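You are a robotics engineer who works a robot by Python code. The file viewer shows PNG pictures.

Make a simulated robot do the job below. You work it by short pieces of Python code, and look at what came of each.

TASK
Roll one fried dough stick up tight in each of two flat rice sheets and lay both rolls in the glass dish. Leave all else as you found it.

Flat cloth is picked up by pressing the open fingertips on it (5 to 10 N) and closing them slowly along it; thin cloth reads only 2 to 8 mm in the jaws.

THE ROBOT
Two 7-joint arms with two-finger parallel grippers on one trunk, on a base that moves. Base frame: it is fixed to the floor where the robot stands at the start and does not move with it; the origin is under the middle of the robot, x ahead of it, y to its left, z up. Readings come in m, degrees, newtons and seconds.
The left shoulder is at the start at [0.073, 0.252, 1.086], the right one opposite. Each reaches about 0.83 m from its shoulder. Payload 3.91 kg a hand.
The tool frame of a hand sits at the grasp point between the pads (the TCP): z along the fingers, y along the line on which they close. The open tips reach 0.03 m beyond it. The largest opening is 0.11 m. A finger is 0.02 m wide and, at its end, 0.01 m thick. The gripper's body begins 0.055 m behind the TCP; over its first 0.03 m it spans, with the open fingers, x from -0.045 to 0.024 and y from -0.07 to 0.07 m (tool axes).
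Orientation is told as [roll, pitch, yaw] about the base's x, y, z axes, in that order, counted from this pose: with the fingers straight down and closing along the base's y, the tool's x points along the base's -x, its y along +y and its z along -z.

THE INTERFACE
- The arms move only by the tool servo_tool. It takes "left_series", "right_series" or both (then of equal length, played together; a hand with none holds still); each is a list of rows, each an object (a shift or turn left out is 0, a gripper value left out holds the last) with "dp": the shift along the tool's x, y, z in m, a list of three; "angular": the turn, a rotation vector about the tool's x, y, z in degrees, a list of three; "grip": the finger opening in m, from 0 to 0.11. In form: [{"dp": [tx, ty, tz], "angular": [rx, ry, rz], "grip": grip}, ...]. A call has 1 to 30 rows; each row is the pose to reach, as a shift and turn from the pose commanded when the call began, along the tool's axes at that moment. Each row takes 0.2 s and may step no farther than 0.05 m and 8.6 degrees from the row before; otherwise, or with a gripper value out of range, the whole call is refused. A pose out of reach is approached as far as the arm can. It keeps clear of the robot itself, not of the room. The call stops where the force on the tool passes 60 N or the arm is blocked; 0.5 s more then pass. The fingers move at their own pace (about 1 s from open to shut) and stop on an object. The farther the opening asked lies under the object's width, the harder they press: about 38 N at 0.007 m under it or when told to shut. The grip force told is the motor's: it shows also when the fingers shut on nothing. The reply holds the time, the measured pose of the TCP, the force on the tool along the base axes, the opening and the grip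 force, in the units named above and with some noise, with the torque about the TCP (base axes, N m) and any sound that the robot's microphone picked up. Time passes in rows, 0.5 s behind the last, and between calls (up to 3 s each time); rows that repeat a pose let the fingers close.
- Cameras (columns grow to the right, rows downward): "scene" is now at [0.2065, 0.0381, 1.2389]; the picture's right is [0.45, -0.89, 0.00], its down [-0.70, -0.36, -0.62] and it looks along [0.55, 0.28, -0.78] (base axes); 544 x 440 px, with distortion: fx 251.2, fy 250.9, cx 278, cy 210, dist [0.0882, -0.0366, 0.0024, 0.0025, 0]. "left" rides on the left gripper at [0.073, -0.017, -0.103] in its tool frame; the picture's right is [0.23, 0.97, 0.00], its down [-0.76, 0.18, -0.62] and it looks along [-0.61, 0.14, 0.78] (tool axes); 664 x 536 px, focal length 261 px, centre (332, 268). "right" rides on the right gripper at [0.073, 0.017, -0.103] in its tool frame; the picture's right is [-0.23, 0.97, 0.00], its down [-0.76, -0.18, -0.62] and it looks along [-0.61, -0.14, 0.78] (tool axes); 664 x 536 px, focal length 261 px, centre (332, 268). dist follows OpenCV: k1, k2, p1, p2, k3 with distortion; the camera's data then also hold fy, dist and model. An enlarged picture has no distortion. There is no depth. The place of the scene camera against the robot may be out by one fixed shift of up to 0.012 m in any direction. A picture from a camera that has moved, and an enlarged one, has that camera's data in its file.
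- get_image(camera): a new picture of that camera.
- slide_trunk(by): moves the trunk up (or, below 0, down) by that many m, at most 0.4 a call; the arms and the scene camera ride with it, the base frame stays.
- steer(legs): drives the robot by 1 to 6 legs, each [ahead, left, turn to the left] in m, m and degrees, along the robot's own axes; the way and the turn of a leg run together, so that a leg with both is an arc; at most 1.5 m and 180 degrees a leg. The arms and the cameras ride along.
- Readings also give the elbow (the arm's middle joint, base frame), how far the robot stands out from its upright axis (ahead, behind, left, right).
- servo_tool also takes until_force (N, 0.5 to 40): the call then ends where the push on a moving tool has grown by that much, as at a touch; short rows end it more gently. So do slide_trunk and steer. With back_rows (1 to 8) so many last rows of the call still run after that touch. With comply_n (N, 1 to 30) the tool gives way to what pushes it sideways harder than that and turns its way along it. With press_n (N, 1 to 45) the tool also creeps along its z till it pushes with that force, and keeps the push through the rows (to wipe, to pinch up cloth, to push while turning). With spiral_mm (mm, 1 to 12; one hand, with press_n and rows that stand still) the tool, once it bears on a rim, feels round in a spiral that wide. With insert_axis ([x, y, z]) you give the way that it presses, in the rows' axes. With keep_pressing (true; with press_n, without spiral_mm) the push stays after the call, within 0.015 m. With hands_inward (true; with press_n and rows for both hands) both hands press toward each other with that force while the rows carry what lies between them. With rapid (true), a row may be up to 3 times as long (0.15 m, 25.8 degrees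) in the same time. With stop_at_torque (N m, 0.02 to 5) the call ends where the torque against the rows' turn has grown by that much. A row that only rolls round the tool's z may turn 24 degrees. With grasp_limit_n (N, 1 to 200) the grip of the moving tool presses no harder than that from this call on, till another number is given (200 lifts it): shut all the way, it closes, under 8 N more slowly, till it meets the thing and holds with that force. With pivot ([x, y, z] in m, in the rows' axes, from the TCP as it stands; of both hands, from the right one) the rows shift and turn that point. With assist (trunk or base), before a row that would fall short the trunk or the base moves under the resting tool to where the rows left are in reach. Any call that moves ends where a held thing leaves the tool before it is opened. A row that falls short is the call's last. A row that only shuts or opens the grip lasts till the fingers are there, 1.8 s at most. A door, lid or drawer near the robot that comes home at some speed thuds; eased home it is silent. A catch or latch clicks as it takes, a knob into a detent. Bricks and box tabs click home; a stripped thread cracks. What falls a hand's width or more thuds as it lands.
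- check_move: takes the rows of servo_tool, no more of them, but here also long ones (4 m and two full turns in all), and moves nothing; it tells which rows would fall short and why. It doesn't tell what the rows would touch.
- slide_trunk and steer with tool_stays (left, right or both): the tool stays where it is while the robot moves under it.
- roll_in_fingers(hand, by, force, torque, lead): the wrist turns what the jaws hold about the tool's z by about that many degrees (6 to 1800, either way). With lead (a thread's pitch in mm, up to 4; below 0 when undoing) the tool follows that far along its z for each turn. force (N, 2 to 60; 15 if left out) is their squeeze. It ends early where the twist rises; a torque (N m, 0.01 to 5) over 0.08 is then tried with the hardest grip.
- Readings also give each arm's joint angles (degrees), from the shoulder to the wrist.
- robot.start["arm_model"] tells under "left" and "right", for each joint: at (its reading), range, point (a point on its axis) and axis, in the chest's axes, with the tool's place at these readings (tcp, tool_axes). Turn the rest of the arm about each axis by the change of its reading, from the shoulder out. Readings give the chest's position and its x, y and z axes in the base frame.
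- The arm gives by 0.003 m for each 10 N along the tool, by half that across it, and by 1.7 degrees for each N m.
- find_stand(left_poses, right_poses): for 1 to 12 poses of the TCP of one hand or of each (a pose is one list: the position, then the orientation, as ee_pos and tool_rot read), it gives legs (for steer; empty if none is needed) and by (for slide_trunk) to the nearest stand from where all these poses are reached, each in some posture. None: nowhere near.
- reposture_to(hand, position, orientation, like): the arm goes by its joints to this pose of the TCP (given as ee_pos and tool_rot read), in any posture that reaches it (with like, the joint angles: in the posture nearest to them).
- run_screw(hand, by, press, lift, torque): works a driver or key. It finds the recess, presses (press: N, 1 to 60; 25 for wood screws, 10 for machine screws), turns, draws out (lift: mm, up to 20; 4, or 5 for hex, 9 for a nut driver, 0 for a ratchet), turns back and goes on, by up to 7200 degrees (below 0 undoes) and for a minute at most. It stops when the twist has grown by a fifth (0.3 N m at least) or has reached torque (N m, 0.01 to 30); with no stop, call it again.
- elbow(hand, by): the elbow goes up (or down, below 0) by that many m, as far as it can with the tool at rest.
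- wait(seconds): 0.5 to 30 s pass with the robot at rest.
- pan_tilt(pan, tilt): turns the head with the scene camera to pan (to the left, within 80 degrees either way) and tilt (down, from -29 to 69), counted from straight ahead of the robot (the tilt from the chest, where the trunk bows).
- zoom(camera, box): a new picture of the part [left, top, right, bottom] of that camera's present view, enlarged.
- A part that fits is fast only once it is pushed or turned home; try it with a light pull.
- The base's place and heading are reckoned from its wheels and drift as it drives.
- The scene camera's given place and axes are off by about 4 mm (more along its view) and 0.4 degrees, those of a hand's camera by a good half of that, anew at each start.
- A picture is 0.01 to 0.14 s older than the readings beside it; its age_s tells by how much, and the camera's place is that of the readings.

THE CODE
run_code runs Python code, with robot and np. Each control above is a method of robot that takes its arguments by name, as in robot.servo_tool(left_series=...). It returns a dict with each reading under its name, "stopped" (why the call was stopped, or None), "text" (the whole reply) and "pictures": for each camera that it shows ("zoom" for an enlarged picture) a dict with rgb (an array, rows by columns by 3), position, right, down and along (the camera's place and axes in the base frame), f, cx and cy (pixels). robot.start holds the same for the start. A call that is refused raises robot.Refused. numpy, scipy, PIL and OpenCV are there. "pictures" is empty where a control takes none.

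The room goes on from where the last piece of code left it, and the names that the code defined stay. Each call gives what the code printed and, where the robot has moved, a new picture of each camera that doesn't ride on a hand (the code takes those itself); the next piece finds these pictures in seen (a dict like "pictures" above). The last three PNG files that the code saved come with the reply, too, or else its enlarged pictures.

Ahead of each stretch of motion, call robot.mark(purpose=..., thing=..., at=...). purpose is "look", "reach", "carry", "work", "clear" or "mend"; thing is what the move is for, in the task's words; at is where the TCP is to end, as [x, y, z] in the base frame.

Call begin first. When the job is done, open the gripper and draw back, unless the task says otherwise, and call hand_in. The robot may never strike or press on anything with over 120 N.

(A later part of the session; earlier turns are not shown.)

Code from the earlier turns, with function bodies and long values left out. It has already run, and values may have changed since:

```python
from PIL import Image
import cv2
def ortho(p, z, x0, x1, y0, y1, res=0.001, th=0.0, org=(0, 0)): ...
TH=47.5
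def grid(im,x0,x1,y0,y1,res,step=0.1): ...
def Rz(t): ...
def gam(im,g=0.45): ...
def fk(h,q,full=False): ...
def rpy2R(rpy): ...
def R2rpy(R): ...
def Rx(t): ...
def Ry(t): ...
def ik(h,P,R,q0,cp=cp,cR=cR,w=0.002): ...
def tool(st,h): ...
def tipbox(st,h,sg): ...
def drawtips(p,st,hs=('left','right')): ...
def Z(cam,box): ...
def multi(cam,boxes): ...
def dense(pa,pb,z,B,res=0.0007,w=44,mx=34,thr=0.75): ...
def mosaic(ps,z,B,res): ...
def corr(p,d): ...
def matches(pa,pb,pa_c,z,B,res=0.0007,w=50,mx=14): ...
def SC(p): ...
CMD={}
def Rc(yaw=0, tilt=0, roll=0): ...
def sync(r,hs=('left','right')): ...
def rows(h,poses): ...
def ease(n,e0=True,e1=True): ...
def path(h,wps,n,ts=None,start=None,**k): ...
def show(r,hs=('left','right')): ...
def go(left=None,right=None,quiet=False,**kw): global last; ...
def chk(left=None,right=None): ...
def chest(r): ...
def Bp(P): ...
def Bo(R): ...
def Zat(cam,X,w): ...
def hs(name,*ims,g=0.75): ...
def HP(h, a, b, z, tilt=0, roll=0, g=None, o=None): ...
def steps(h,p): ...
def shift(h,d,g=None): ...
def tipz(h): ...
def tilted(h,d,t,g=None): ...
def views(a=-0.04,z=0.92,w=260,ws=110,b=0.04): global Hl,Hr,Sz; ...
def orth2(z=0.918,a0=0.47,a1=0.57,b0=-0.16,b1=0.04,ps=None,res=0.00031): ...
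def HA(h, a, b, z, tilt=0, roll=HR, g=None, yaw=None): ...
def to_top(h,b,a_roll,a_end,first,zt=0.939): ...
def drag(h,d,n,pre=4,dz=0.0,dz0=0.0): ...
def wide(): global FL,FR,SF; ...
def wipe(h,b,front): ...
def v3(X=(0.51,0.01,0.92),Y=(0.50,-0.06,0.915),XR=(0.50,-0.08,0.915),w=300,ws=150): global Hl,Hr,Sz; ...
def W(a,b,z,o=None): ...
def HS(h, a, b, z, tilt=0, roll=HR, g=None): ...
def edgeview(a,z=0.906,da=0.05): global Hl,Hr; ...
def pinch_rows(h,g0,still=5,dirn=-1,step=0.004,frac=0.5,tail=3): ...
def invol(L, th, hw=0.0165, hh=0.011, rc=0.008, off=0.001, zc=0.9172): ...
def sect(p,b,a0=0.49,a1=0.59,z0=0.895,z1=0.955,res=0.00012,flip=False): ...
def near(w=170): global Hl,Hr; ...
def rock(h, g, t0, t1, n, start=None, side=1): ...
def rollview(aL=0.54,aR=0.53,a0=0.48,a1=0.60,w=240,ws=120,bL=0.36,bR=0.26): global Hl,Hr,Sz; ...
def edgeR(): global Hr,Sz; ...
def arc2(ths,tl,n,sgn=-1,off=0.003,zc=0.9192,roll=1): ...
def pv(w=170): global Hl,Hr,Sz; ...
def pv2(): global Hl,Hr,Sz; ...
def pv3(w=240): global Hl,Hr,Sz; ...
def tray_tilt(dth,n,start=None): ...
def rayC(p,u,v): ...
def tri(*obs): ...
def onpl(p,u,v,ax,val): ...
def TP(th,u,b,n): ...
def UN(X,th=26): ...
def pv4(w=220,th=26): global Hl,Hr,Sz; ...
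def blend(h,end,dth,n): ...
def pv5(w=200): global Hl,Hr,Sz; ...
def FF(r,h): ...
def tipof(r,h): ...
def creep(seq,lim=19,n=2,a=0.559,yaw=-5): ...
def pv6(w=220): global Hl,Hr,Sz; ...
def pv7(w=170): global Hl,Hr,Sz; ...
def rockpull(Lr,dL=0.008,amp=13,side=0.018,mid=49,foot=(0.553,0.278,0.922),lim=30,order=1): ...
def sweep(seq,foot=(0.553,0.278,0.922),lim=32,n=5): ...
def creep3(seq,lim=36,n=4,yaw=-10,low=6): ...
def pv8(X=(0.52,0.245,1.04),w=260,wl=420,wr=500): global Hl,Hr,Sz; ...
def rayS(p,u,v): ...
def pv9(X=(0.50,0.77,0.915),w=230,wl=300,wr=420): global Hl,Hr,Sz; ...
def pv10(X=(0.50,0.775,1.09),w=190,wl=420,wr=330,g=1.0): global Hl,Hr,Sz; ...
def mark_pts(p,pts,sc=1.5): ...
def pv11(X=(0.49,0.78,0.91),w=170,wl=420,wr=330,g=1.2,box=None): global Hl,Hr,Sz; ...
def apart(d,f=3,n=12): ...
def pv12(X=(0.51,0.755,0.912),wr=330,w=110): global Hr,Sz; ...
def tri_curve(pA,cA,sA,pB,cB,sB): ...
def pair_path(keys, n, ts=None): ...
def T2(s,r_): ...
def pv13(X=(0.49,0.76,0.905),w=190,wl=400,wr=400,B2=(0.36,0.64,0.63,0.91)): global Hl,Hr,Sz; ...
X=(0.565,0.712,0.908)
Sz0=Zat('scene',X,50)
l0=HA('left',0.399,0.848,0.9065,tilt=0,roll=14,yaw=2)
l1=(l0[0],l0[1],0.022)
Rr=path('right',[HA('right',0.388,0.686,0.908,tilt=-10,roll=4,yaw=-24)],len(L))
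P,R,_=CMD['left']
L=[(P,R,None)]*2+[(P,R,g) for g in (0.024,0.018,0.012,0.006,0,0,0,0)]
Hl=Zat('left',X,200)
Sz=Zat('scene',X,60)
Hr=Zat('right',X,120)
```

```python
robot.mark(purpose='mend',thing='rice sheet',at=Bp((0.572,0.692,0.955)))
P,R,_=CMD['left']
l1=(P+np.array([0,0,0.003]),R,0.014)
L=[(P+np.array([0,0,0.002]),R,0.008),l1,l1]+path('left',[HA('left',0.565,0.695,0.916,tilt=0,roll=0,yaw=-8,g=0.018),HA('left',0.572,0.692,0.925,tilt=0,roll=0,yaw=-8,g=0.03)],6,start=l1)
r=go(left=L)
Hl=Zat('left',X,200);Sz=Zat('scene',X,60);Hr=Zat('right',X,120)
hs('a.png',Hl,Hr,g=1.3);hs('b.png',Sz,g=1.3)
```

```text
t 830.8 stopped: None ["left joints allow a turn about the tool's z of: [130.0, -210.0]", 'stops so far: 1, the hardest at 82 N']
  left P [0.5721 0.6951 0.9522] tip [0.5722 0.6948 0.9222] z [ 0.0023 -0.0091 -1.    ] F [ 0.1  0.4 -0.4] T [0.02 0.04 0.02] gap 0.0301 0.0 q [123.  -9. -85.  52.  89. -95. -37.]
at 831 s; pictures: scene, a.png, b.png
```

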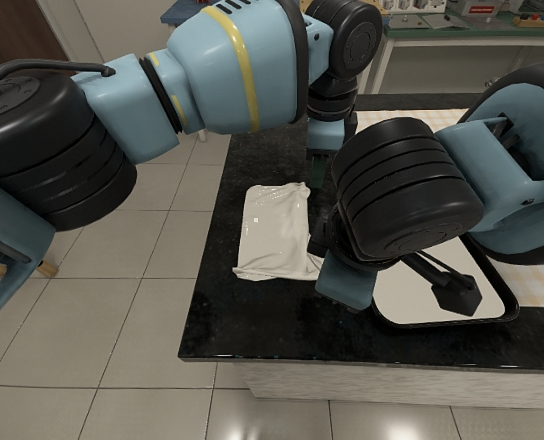

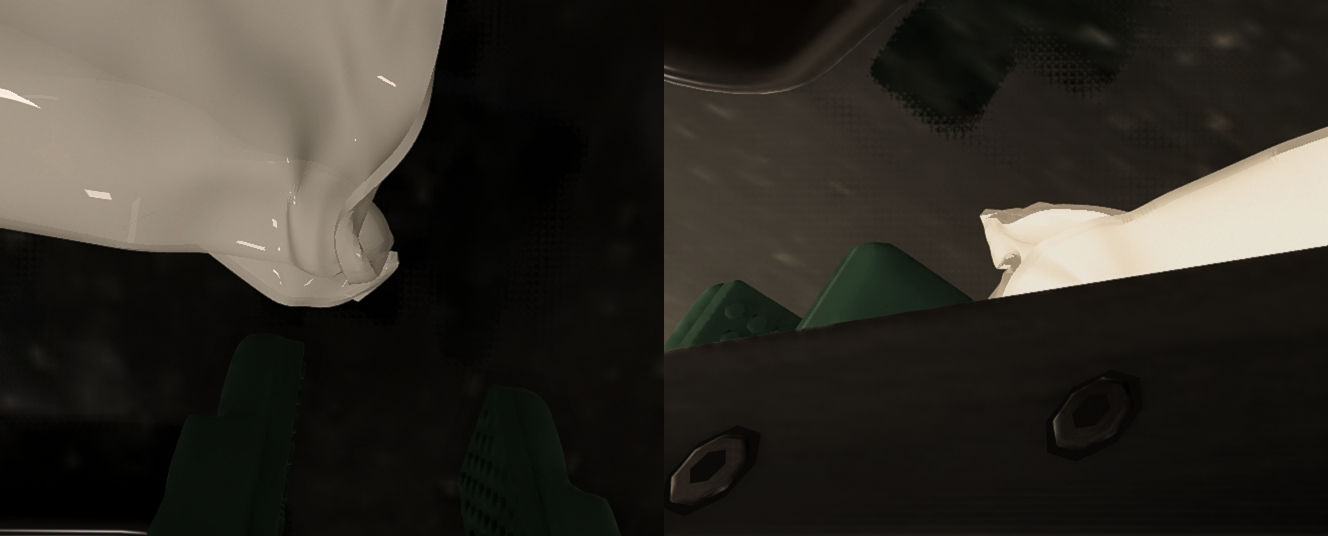

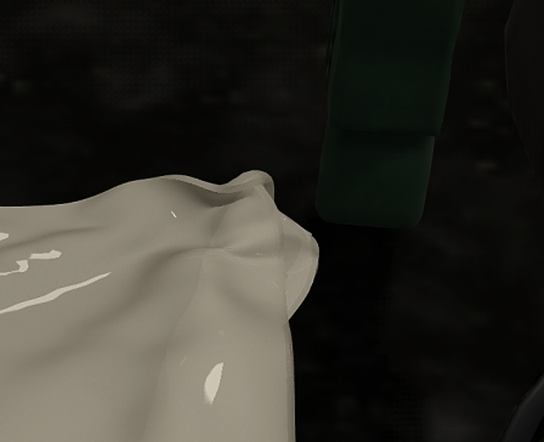

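```python
for z in (0.902,0.906,0.91):
    print(z,'L',[onpl(Hl,u,v,2,z)[:2] for u,v in [(212,253),(290,305),(355,300),(397,258),(300,272),(360,280)]])
    print(z,'S',[onpl(Sz,u,v,2,z)[:2] for u,v in [(289,318),(318,255),(312,236),(283,212),(285,260),(270,180)]])
print(tri((Hl,212,253),(Sz,289,318)), tri((Hl,362,283),(Sz,268,178)))
B2=(0.52,0.60,0.67,0.75);res=0.08/500
Image.fromarray(np.hstack([grid(gam(ortho(p,0.903,*B2,res,TH),1.1),*B2,res,0.01) for p in (Hl,Sz)])).save('o.png')
```

```text
0.902 L [array([0.5429, 0.7108]), array([0.557 , 0.7024]), array([0.569 , 0.7044]), array([0.5759, 0.7129]), array([0.5586, 0.7088]), array([0.5696, 0.7083])]
0.902 S [array([0.5445, 0.7106]), array([0.5625, 0.703 ]), array([0.5682, 0.7037]), array([0.5755, 0.7093]), array([0.5611, 0.71  ]), array([0.5853, 0.7113])]
0.906 L [array([0.5435, 0.7123]), array([0.5573, 0.7041]), array([0.5689, 0.7061]), array([0.5756, 0.7144]), array([0.5589, 0.7103]), array([0.5695, 0.7098])]
0.906 S [array([0.5409, 0.7112]), array([0.5586, 0.7037]), array([0.5642, 0.7045]), array([0.5714, 0.71  ]), array([0.5573, 0.7107]), array([0.5812, 0.712 ])]
0.91 L [array([0.5441, 0.7137]), array([0.5576, 0.7058]), array([0.5689, 0.7077]), array([0.5754, 0.7158]), array([0.5591, 0.7119]), array([0.5695, 0.7114])]
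0.91 S [array([0.5372, 0.7119]), array([0.5547, 0.7044]), array([0.5602, 0.7052]), array([0.5674, 0.7106]), array([0.5534, 0.7114]), array([0.577 , 0.7126])]
(array([0.5431, 0.711 , 0.9034]), [0.0002, 0.0002]) (array([0.5697, 0.7141, 0.9177]), [0.0002, 0.0002])
at 831 s; pictures: o.png
```

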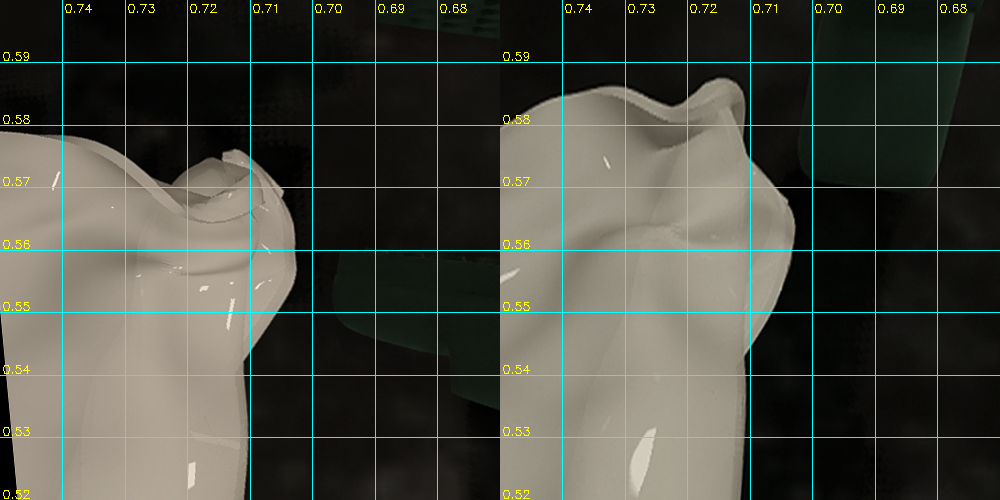

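```python
L=path('left',[HA('left',0.570,0.6995,0.913,tilt=2,roll=0,yaw=0,g=0.024),HA('left',0.570,0.7005,0.9035,tilt=2,roll=0,yaw=0,g=0.024)],8)
r=go(left=L,until_force=4)
P,R,_=CMD['left']
L=[(P,R,None)]*3+[(P+np.array([0.006,-0.012,0])*s,R,None) for s in ease(6)]
r=go(left=L,press_n=5)
Hl=Zat('left',X,200);Sz=Zat('scene',X,60);Hr=Zat('right',X,120)
hs('a.png',Hl,Hr,g=1.3);hs('b.png',Sz,g=1.3)
```

```text
t 833.3 stopped: stopped in row 8 (left hand): the force on the tool changed by as much as was asked; the commanded pose now lies on the row's line, as far along as the tool got ["left joints allow a turn about the tool's z of: [140.0, -200.0]", 'stops so far: 1, the hardest at 82 N', "stopped in row 8 (left hand): the force on the tool changed by as much as was asked; the commanded pose now lies on the row's line, as far along as the tool got"]
  left P [0.5707 0.7018 0.9331] tip [0.5696 0.7016 0.9031] z [-0.0349 -0.0069 -0.9994] F [-0.  -0.6  1.6] T [-0.01  0.01  0.  ] gap 0.0249 0.2 q [120.  -8. -84.  53.  89. -95. -30.]
t 835.4 stopped: None ["left joints allow a turn about the tool's z of: [140.0, -200.0]", 'stops so far: 1, the hardest at 82 N']
  left P [0.5759 0.6896 0.9331] tip [0.5747 0.6895 0.9031] z [-0.0401 -0.0052 -0.9992] F [-0.9  1.9  3.8] T [ 0.08  0.1  -0.03] gap 0.025 0.1 q [120. -11. -84.  46.  88. -95. -32.]
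at 835 s; pictures: scene, a.png, b.png
```

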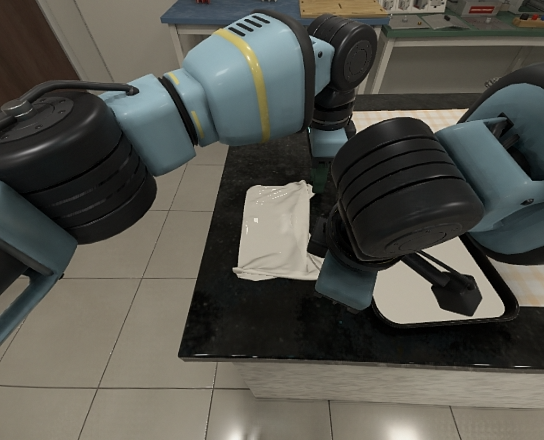

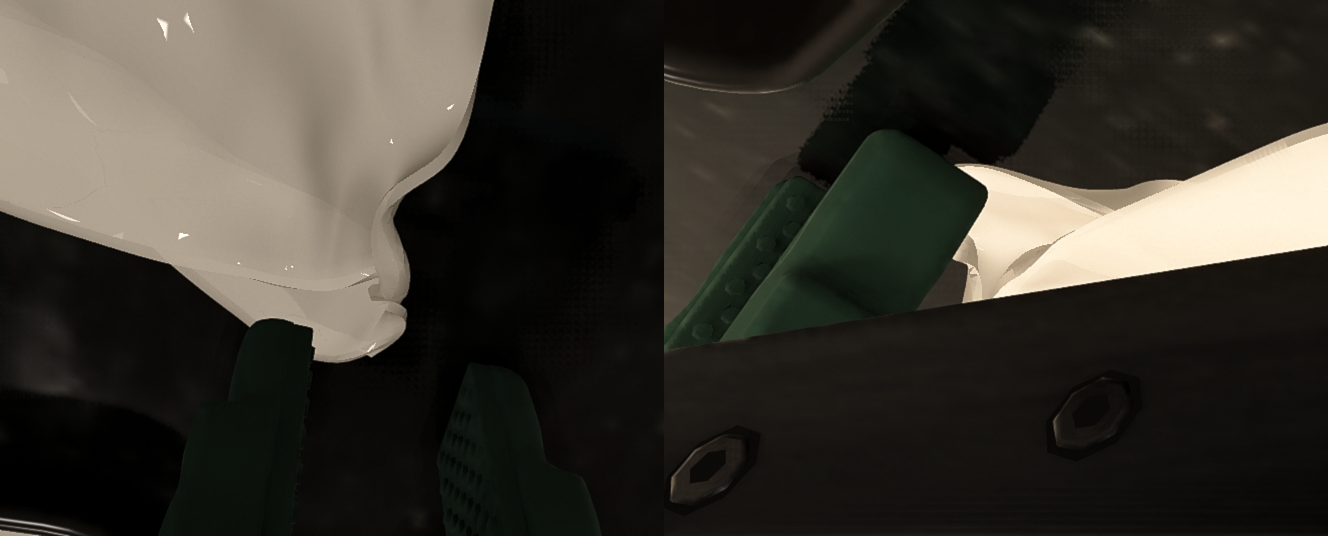

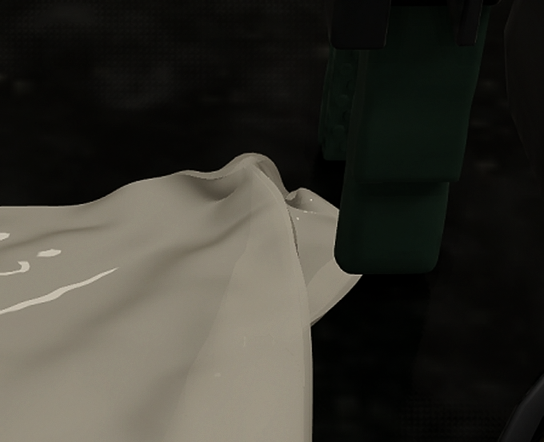

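```python
P,R,_=CMD['left'];piv=P+np.array([-0.0175,0.004,0]);L=[]
for s in ease(5):
    Q=Rz(22*s);L.append((piv+Q@(P-piv),Q@R,None))
P,R,_=L[-1];u=Rz(22)@np.array([1.,0,0])
L+=[(P-u*0.4*(0.024-max(g,0.003)),R,g) for g in (0.02,0.016,0.012,0.008,0.004,0,0,0,0)]
print(steps('left',L))
r=go(left=L,press_n=5)
Hl=Zat('left',X,200);Sz=Zat('scene',X,60);Hr=Zat('right',X,120)
hs('a.png',Hl,Hr,g=1.3);hs('b.png',Sz,g=1.3)
```

```text
(np.float64(0.0018999223953973842), np.float64(6.066873491899345))
t 838.6 stopped: None ["left joints allow a turn about the tool's z of: [160.0, -180.0]", 'stops so far: 1, the hardest at 82 N']
  left P [0.5694 0.6931 0.9324] tip [0.5688 0.6926 0.9024] z [-0.0217 -0.0162 -0.9996] F [-0.1 -0.5  4.5] T [ 0.04  0.02 -0.03] gap 0.0031 17.8 q [119.  -8. -83.  52.  87. -95.  -7.]
at 839 s; pictures: scene, a.png, b.png
```

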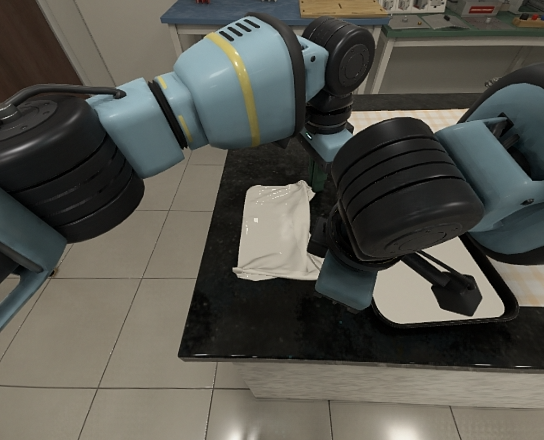

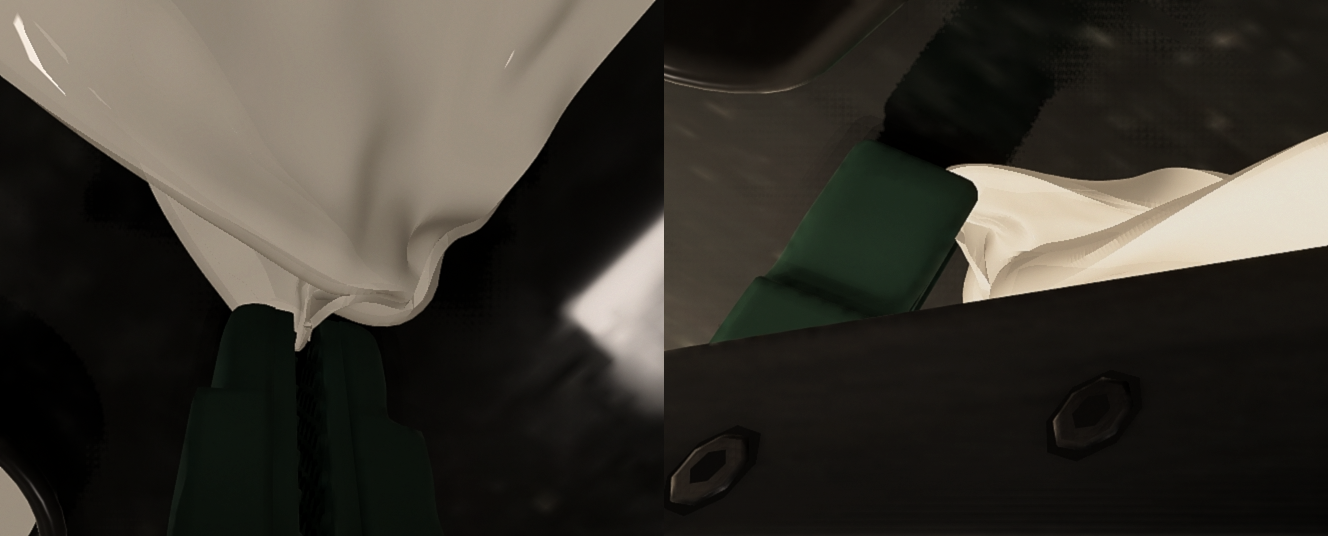

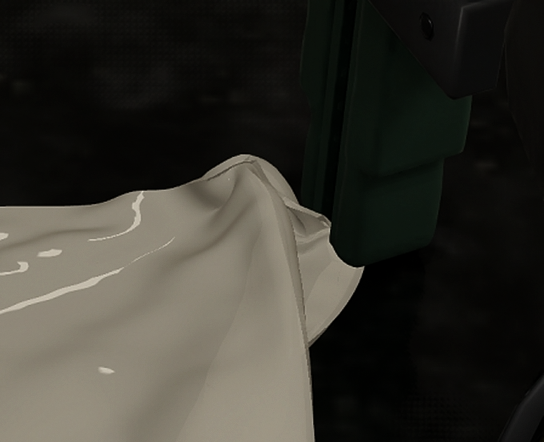

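```python
robot.mark(purpose='mend',thing='rice sheet',at=Bp((0.596,0.678,0.94)))
L=path('left',[HA('left',0.574,0.683,0.910,tilt=-3,roll=3,yaw=12),HA('left',0.602,0.674,0.911,tilt=-8,roll=5,yaw=-5)],16)
Rr=path('right',[HA('right',0.372,0.684,0.910,tilt=-10,roll=4,yaw=-5)],16)
print(steps('left',L),steps('right',Rr));chk(left=L,right=Rr)
r=go(left=L,right=Rr,until_force=2.5)
pv11(X=(0.48,0.75,0.905),w=180,wl=500,wr=400,box=(0.35,0.63,0.63,0.88))
```

```text
(np.float64(0.00438286419223454), np.float64(2.517921940308883)) (np.float64(0.001408405051757671), np.float64(1.637366425370565))
every row is in reach
t 842.0 stopped: stopped in row 14 (left hand): the force on the tool changed by as much as was asked; the commanded pose now lies on the row's line, as far along as the tool got ["left joints allow a turn about the tool's z of: [140.0, -200.0]", "right joints allow a turn about the tool's z of: [150.0, -190.0]", 'stops so far: 1, the hardest at 82 N', "stopped in row 14 (left hand): the force on the tool changed by as much as was asked; the commanded pose now lies on the row's line, as far along as the tool got"]
  left P [0.5908 0.6778 0.9394] tip [0.5942 0.675  0.9097] z [ 0.1143 -0.0935 -0.989 ] F [-2.7  1.2 -0.3] T [0.   0.08 0.06] gap 0.0025 17.1 q [120.  -8. -82.  54.  82. -88. -30.]
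  right P [0.3709 0.6836 0.9367] tip [0.3765 0.6851 0.9073] z [ 0.186   0.0507 -0.9812] F [1.4 0.1 0.3] T [ 0.05 -0.07 -0.04] gap 0.0035 16.0 q [124.  33. -88. 135.  84. -90.  19.]
at 842 s; pictures: scene, a.png, b.png, o.png
```

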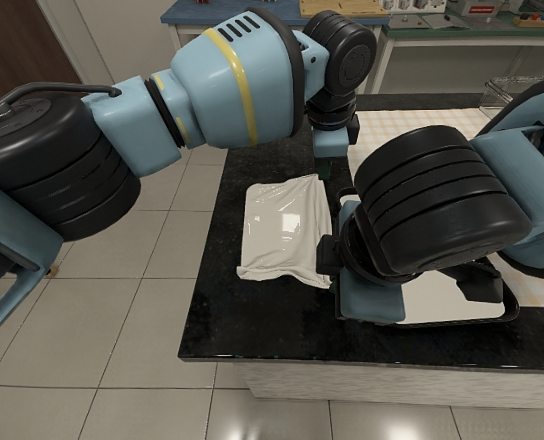

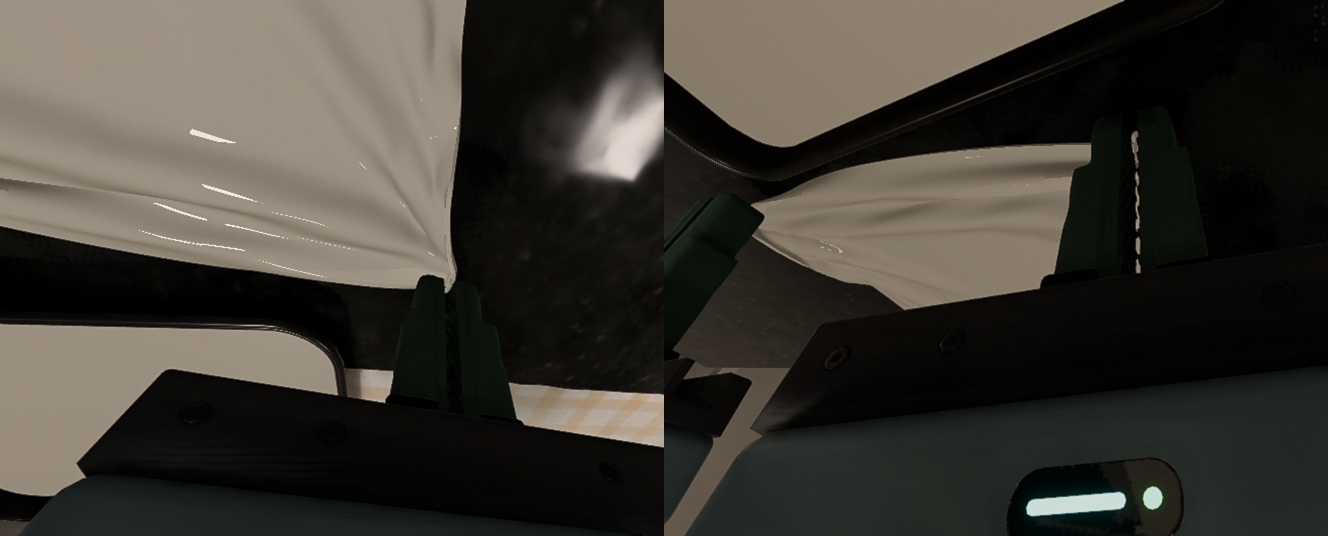

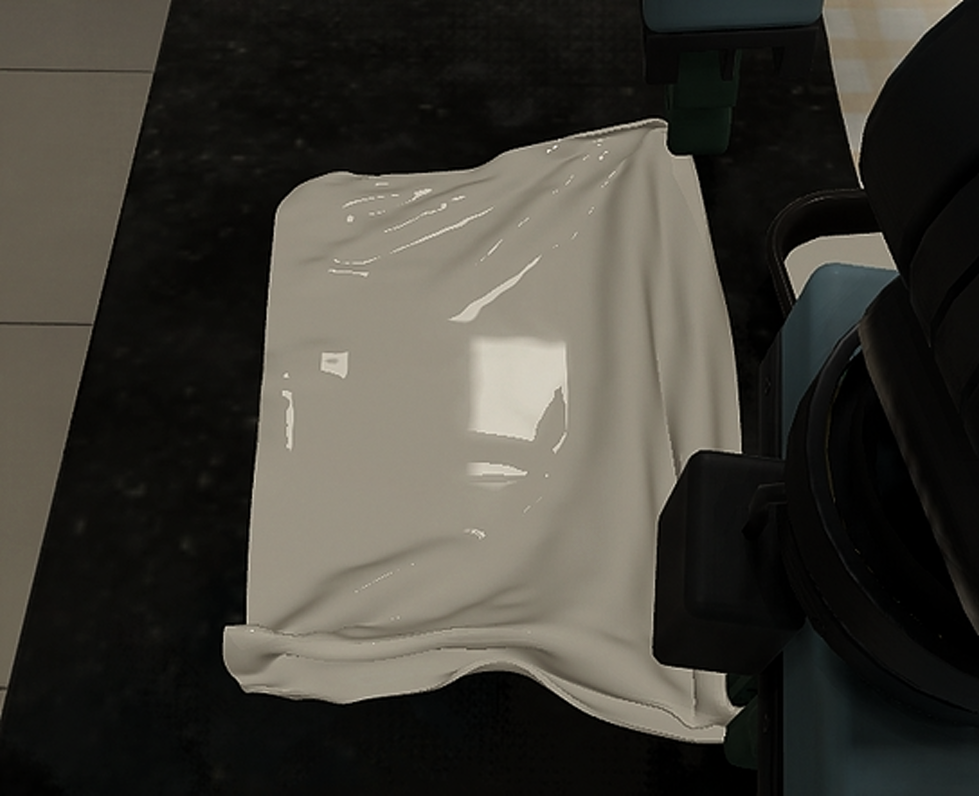

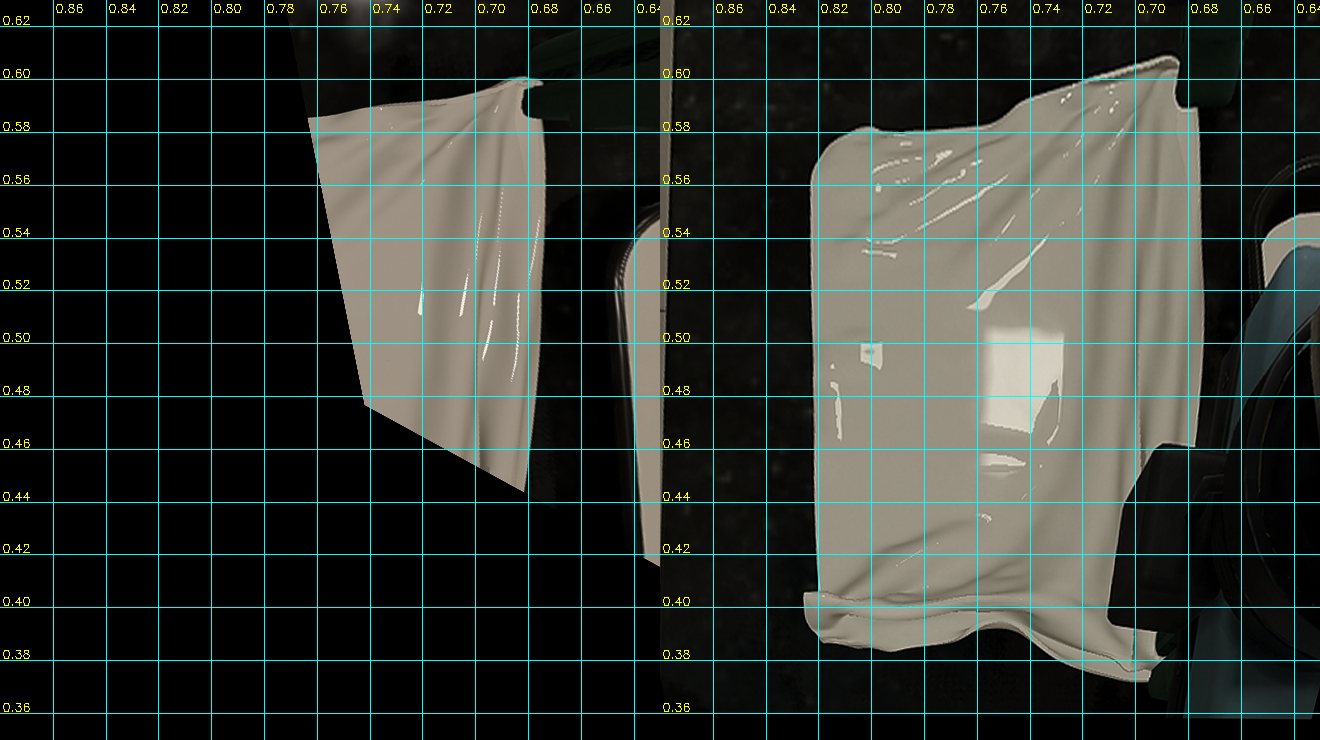

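```python
robot.mark(purpose='clear',thing='rice sheet',at=Bp((0.45,0.86,1.0)))
l0=HA('left',0.592,0.674,0.9075,tilt=-7,roll=5,yaw=-4);r0=HA('right',0.378,0.684,0.9055,tilt=-10,roll=4,yaw=-7)
L=path('left',[l0],2);Rr=path('right',[r0],2)
l1=(l0[0],l0[1],0.02);r1=(r0[0],r0[1],0.02)
L+=[(l0[0],l0[1],0.011),l1,l1];Rr+=[(r0[0],r0[1],0.011),r1,r1]
L+=path('left',[HA('left',0.592,0.671,0.93,tilt=-7,roll=5,yaw=-4,g=0.022)],4,start=l1)
Rr+=path('right',[HA('right',0.378,0.681,0.93,tilt=-10,roll=4,yaw=-7,g=0.022)],4,start=r1)
chk(left=L,right=Rr);r=go(left=L,right=Rr,quiet=True)
robot.mark(purpose='reach',thing='fried dough stick',at=Bp((0.555,0.357,1.01)))
L=path('left',[HA('left',0.575,0.72,0.96,tilt=-5,roll=6,yaw=-4,g=0.025),HA('left',0.45,0.88,0.975,tilt=0,roll=10,yaw=0,g=0.03)],22)
Rr=path('right',[HA('right',0.40,0.63,0.97,tilt=-8,roll=4,yaw=-4,g=0.03),HA('right',0.555,0.357,0.98,tilt=0,roll=0,yaw=12,g=0.055)],22)
print(steps('left',L),steps('right',Rr));chk(left=L,right=Rr)
r=go(left=L,right=Rr)
Sz=Zat('scene',(0.48,0.75,0.905),170);Hr=Zat('right',(0.565,0.355,0.915),500);Ss=Zat('scene',(0.565,0.355,0.915),130)
hs('b.png',cv2.resize(Sz['rgb'],None,fx=1.8,fy=1.8,interpolation=cv2.INTER_CUBIC),g=1.2);hs('a.png',Hr,Ss,g=0.9)
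B2=(0.36,0.64,0.63,0.87);res=0.24/560
B3=(0.43,0.71,0.24,0.48)
Image.fromarray(np.hstack([grid(gam(ortho(Sz,0.903,*B2,res,TH),1.2),*B2,res,0.02),grid(gam(ortho(Hr,0.917,*B3,res,TH),0.9),*B3,res,0.02)])).save('o.png')
```

```text
every row is in reach
(np.float64(0.017293173338173012), np.float64(0.6583162139615237)) (np.float64(0.02517584614394111), np.float64(1.4314464933049267))
every row is in reach
t 849.7 stopped: None ["left joints allow a turn about the tool's z of: [160.0, -180.0]", "right joints allow a turn about the tool's z of: [250.0, -90.0]", 'stops so far: 1, the hardest at 82 N']
  left P [0.4527 0.8861 1.0022] tip [0.4531 0.8808 0.9727] z [ 0.0118 -0.1755 -0.9844] F [-0.2 -0.4 -0.6] T [ 0.01 -0.01 -0.01] gap 0.0295 0.0 q [118.  36. -71. 113.  97. -97. -12.]
  right P [0.557  0.3585 1.0111] tip [0.557  0.3584 0.9811] z [-0.0026 -0.0042 -1.    ] F [0.  0.  0.2] T [-0.01  0.   -0.01] gap 0.0537 0.1 q [ 127.   57.  -82.   82.   92. -104.  -77.]
at 850 s; pictures: scene, b.png, a.png, o.png
```

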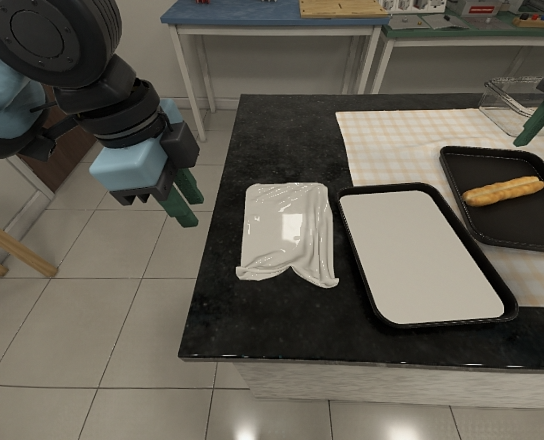

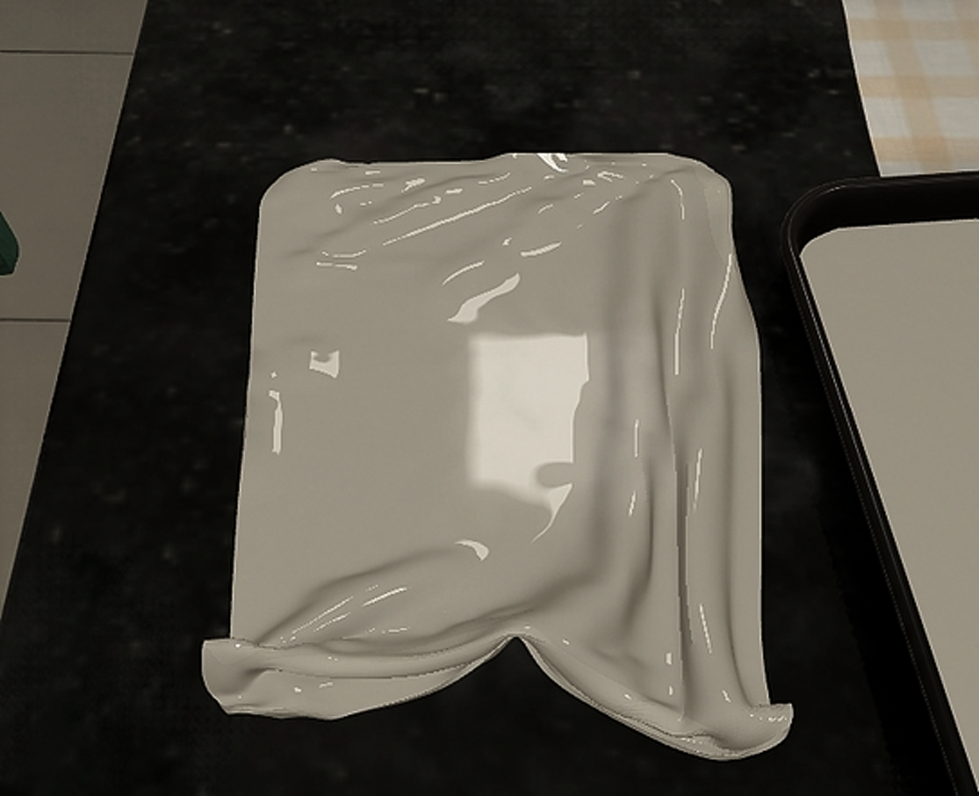

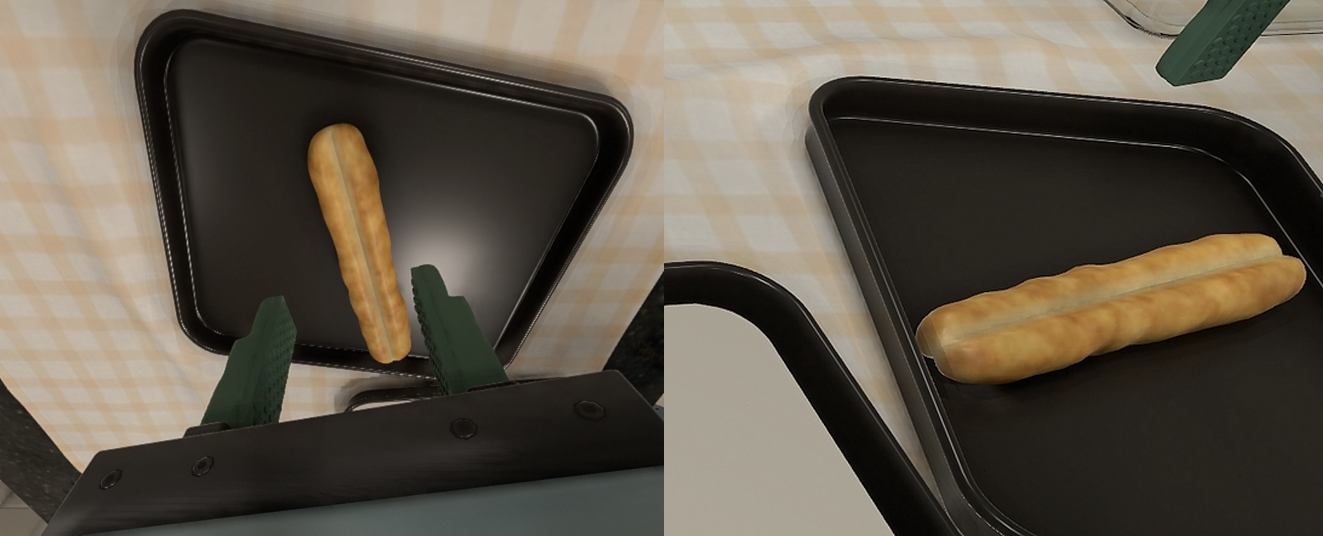

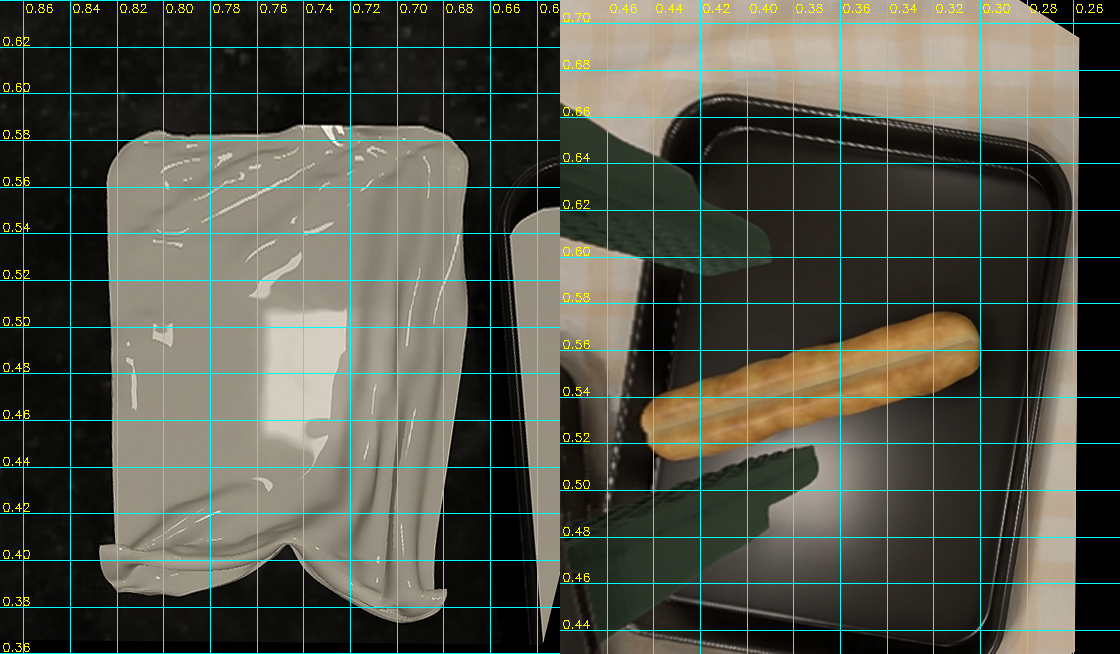

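```python
k=Ss['rgb'].shape[0]/536
print(tri((Hr,392,361),(Ss,(934-664)*k,352*k)),tri((Hr,331,127),(Ss,(1292-664)*k,254*k)))
B3=(0.48,0.61,0.28,0.47);res=0.19/600
Image.fromarray(np.hstack([grid(gam(ortho(p,0.9175,*B3,res,TH),0.9),*B3,res,0.01) for p in (Hr,Ss)])).save('o.png')
```

```text
(array([0.525 , 0.4448, 0.9158]), [0.0003, 0.0003]) (array([0.5648, 0.3009, 0.9218]), [0.0009, 0.0009])
at 850 s; pictures: o.png
```

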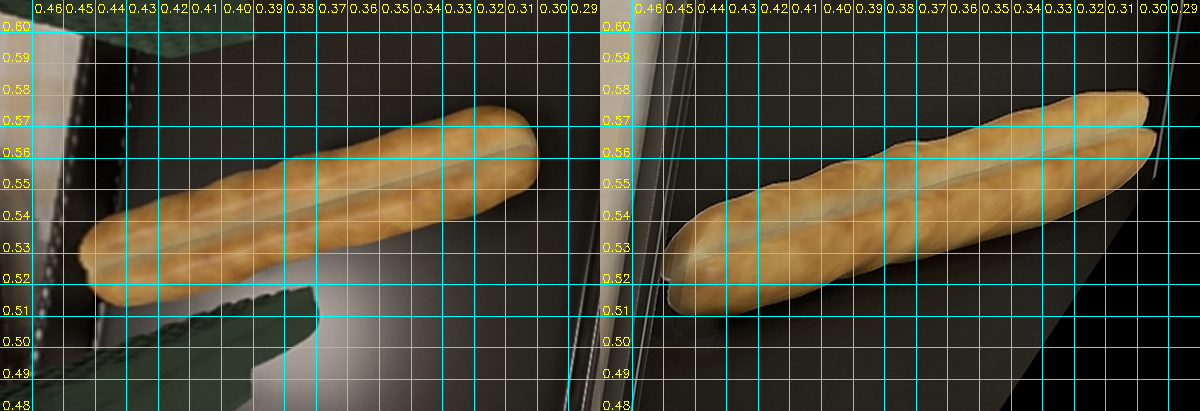

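```python
robot.mark(purpose='reach',thing='fried dough stick',at=Bp((0.5445,0.373,0.941)))
e=HA('right',0.5445,0.373,0.9115,tilt=0,roll=0,yaw=15.4,g=0.048)
Rr=path('right',[HA('right',0.545,0.372,0.94,tilt=0,roll=0,yaw=15.4,g=0.05),e],9)
chk(right=Rr);r=go(right=Rr,quiet=True)
r=go(right=[(e[0],e[1],0.0)]*2,grasp_limit_n=5)
pv12((0.5445,0.373,0.915),wr=420,w=130)
```

```text
every row is in reach
t 853.9 stopped: None ["right joints allow a turn about the tool's z of: [240.0, -90.0]", 'stops so far: 1, the hardest at 82 N']
  right P [0.5476 0.3751 0.9428] tip [0.5476 0.375  0.9128] z [-0.0024 -0.0043 -1.    ] F [-0.4 -0.2  0. ] T [-0.01 -0.01  0.05] gap 0.0303 4.5 q [119.  60. -83.  90.  89. -97. -76.]
at 854 s; pictures: scene, a.png, b.png
```

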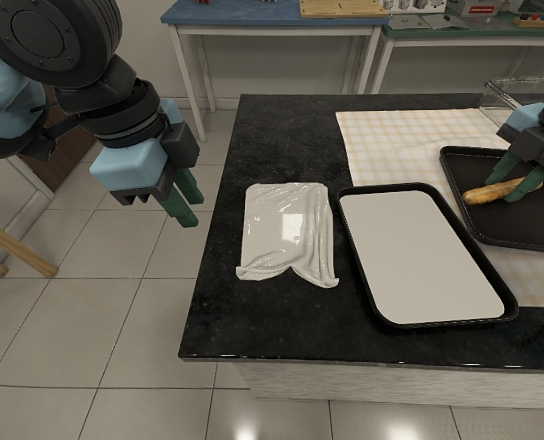

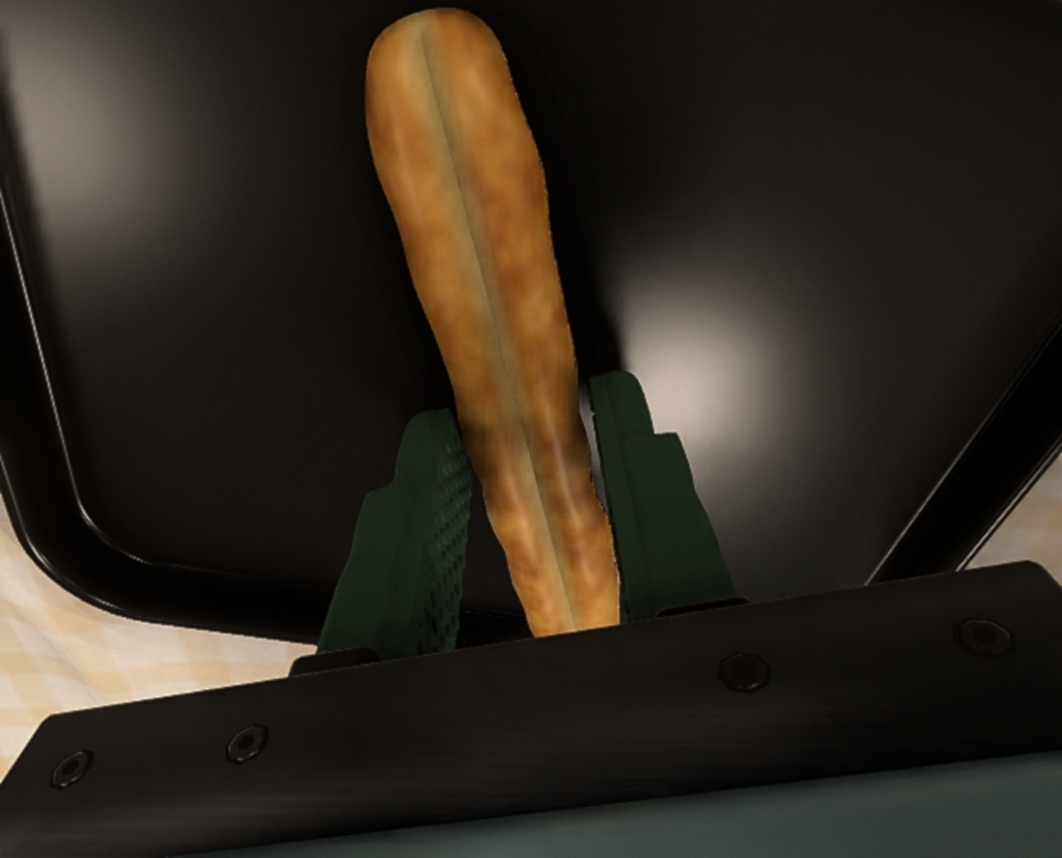

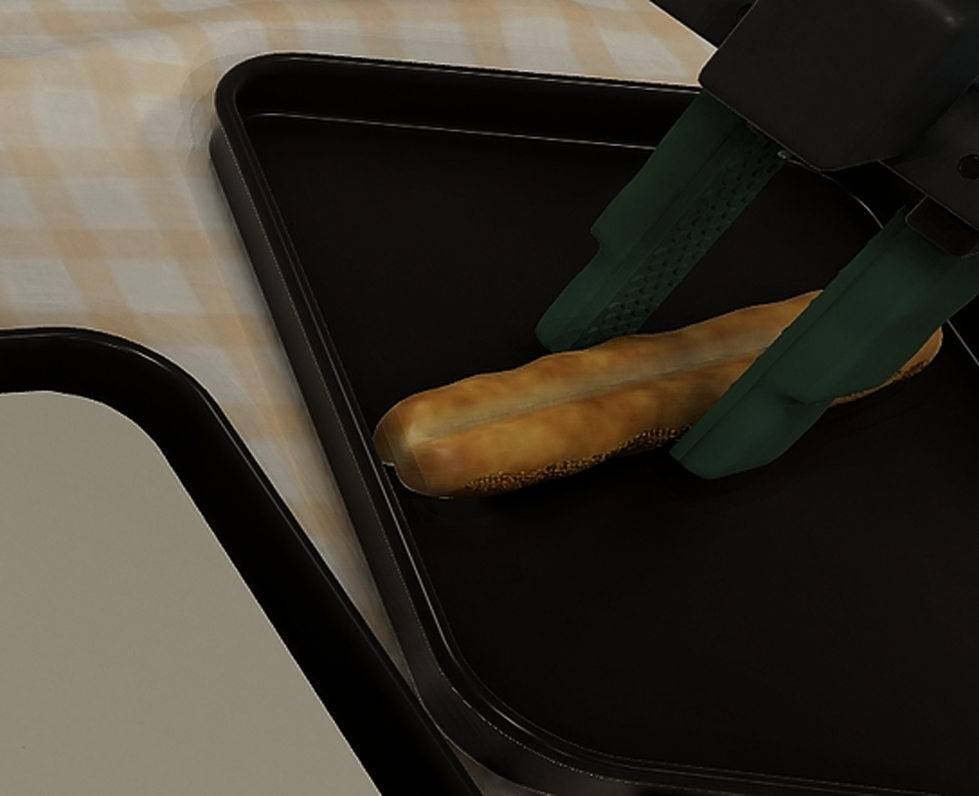

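```python
robot.mark(purpose='carry',thing='fried dough stick',at=Bp((0.468,0.749,0.94)))
Rr=path('right',[HA('right',0.545,0.371,0.935,tilt=0,roll=0,yaw=15.4),HA('right',0.535,0.42,0.962,tilt=0,roll=0,yaw=13),HA('right',0.475,0.71,0.962,tilt=0,roll=0,yaw=1),HA('right',0.468,0.748,0.925,tilt=0,roll=0,yaw=0)],28)
L=path('left',[HA('left',0.41,0.90,0.97,tilt=0,roll=10,yaw=0,g=0.03)],28)
print(steps('right',Rr));chk(left=L,right=Rr);r=go(left=L,right=Rr)
pv11(X=(0.47,0.75,0.91),w=170,wl=400,wr=500,box=(0.35,0.61,0.63,0.87))
```

```text
(np.float64(0.02356322877944596), np.float64(1.0738405397633504))
every row is in reach
t 859.8 stopped: None ["left joints allow a turn about the tool's z of: [160.0, -180.0]", "right joints allow a turn about the tool's z of: [180.0, -160.0]", 'stops so far: 1, the hardest at 82 N']
  left P [0.413  0.9062 0.9976] tip [0.4131 0.901  0.968 ] z [ 0.0046 -0.172  -0.9851] F [-0.4 -0.1 -0.3] T [-0.01 -0.05  0.  ] gap 0.0295 0.1 q [117.  41. -69. 123.  99. -97.  -8.]
  right P [0.4651 0.7483 0.9555] tip [0.4651 0.7482 0.9255] z [-0.0017 -0.0035 -1.    ] F [-0.2 -0.8  0.1] T [-0.01  0.02  0.01] gap 0.03 4.3 q [123.  18. -86. 101.  94. -95.  -8.]
at 860 s; pictures: scene, a.png, b.png, o.png
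```

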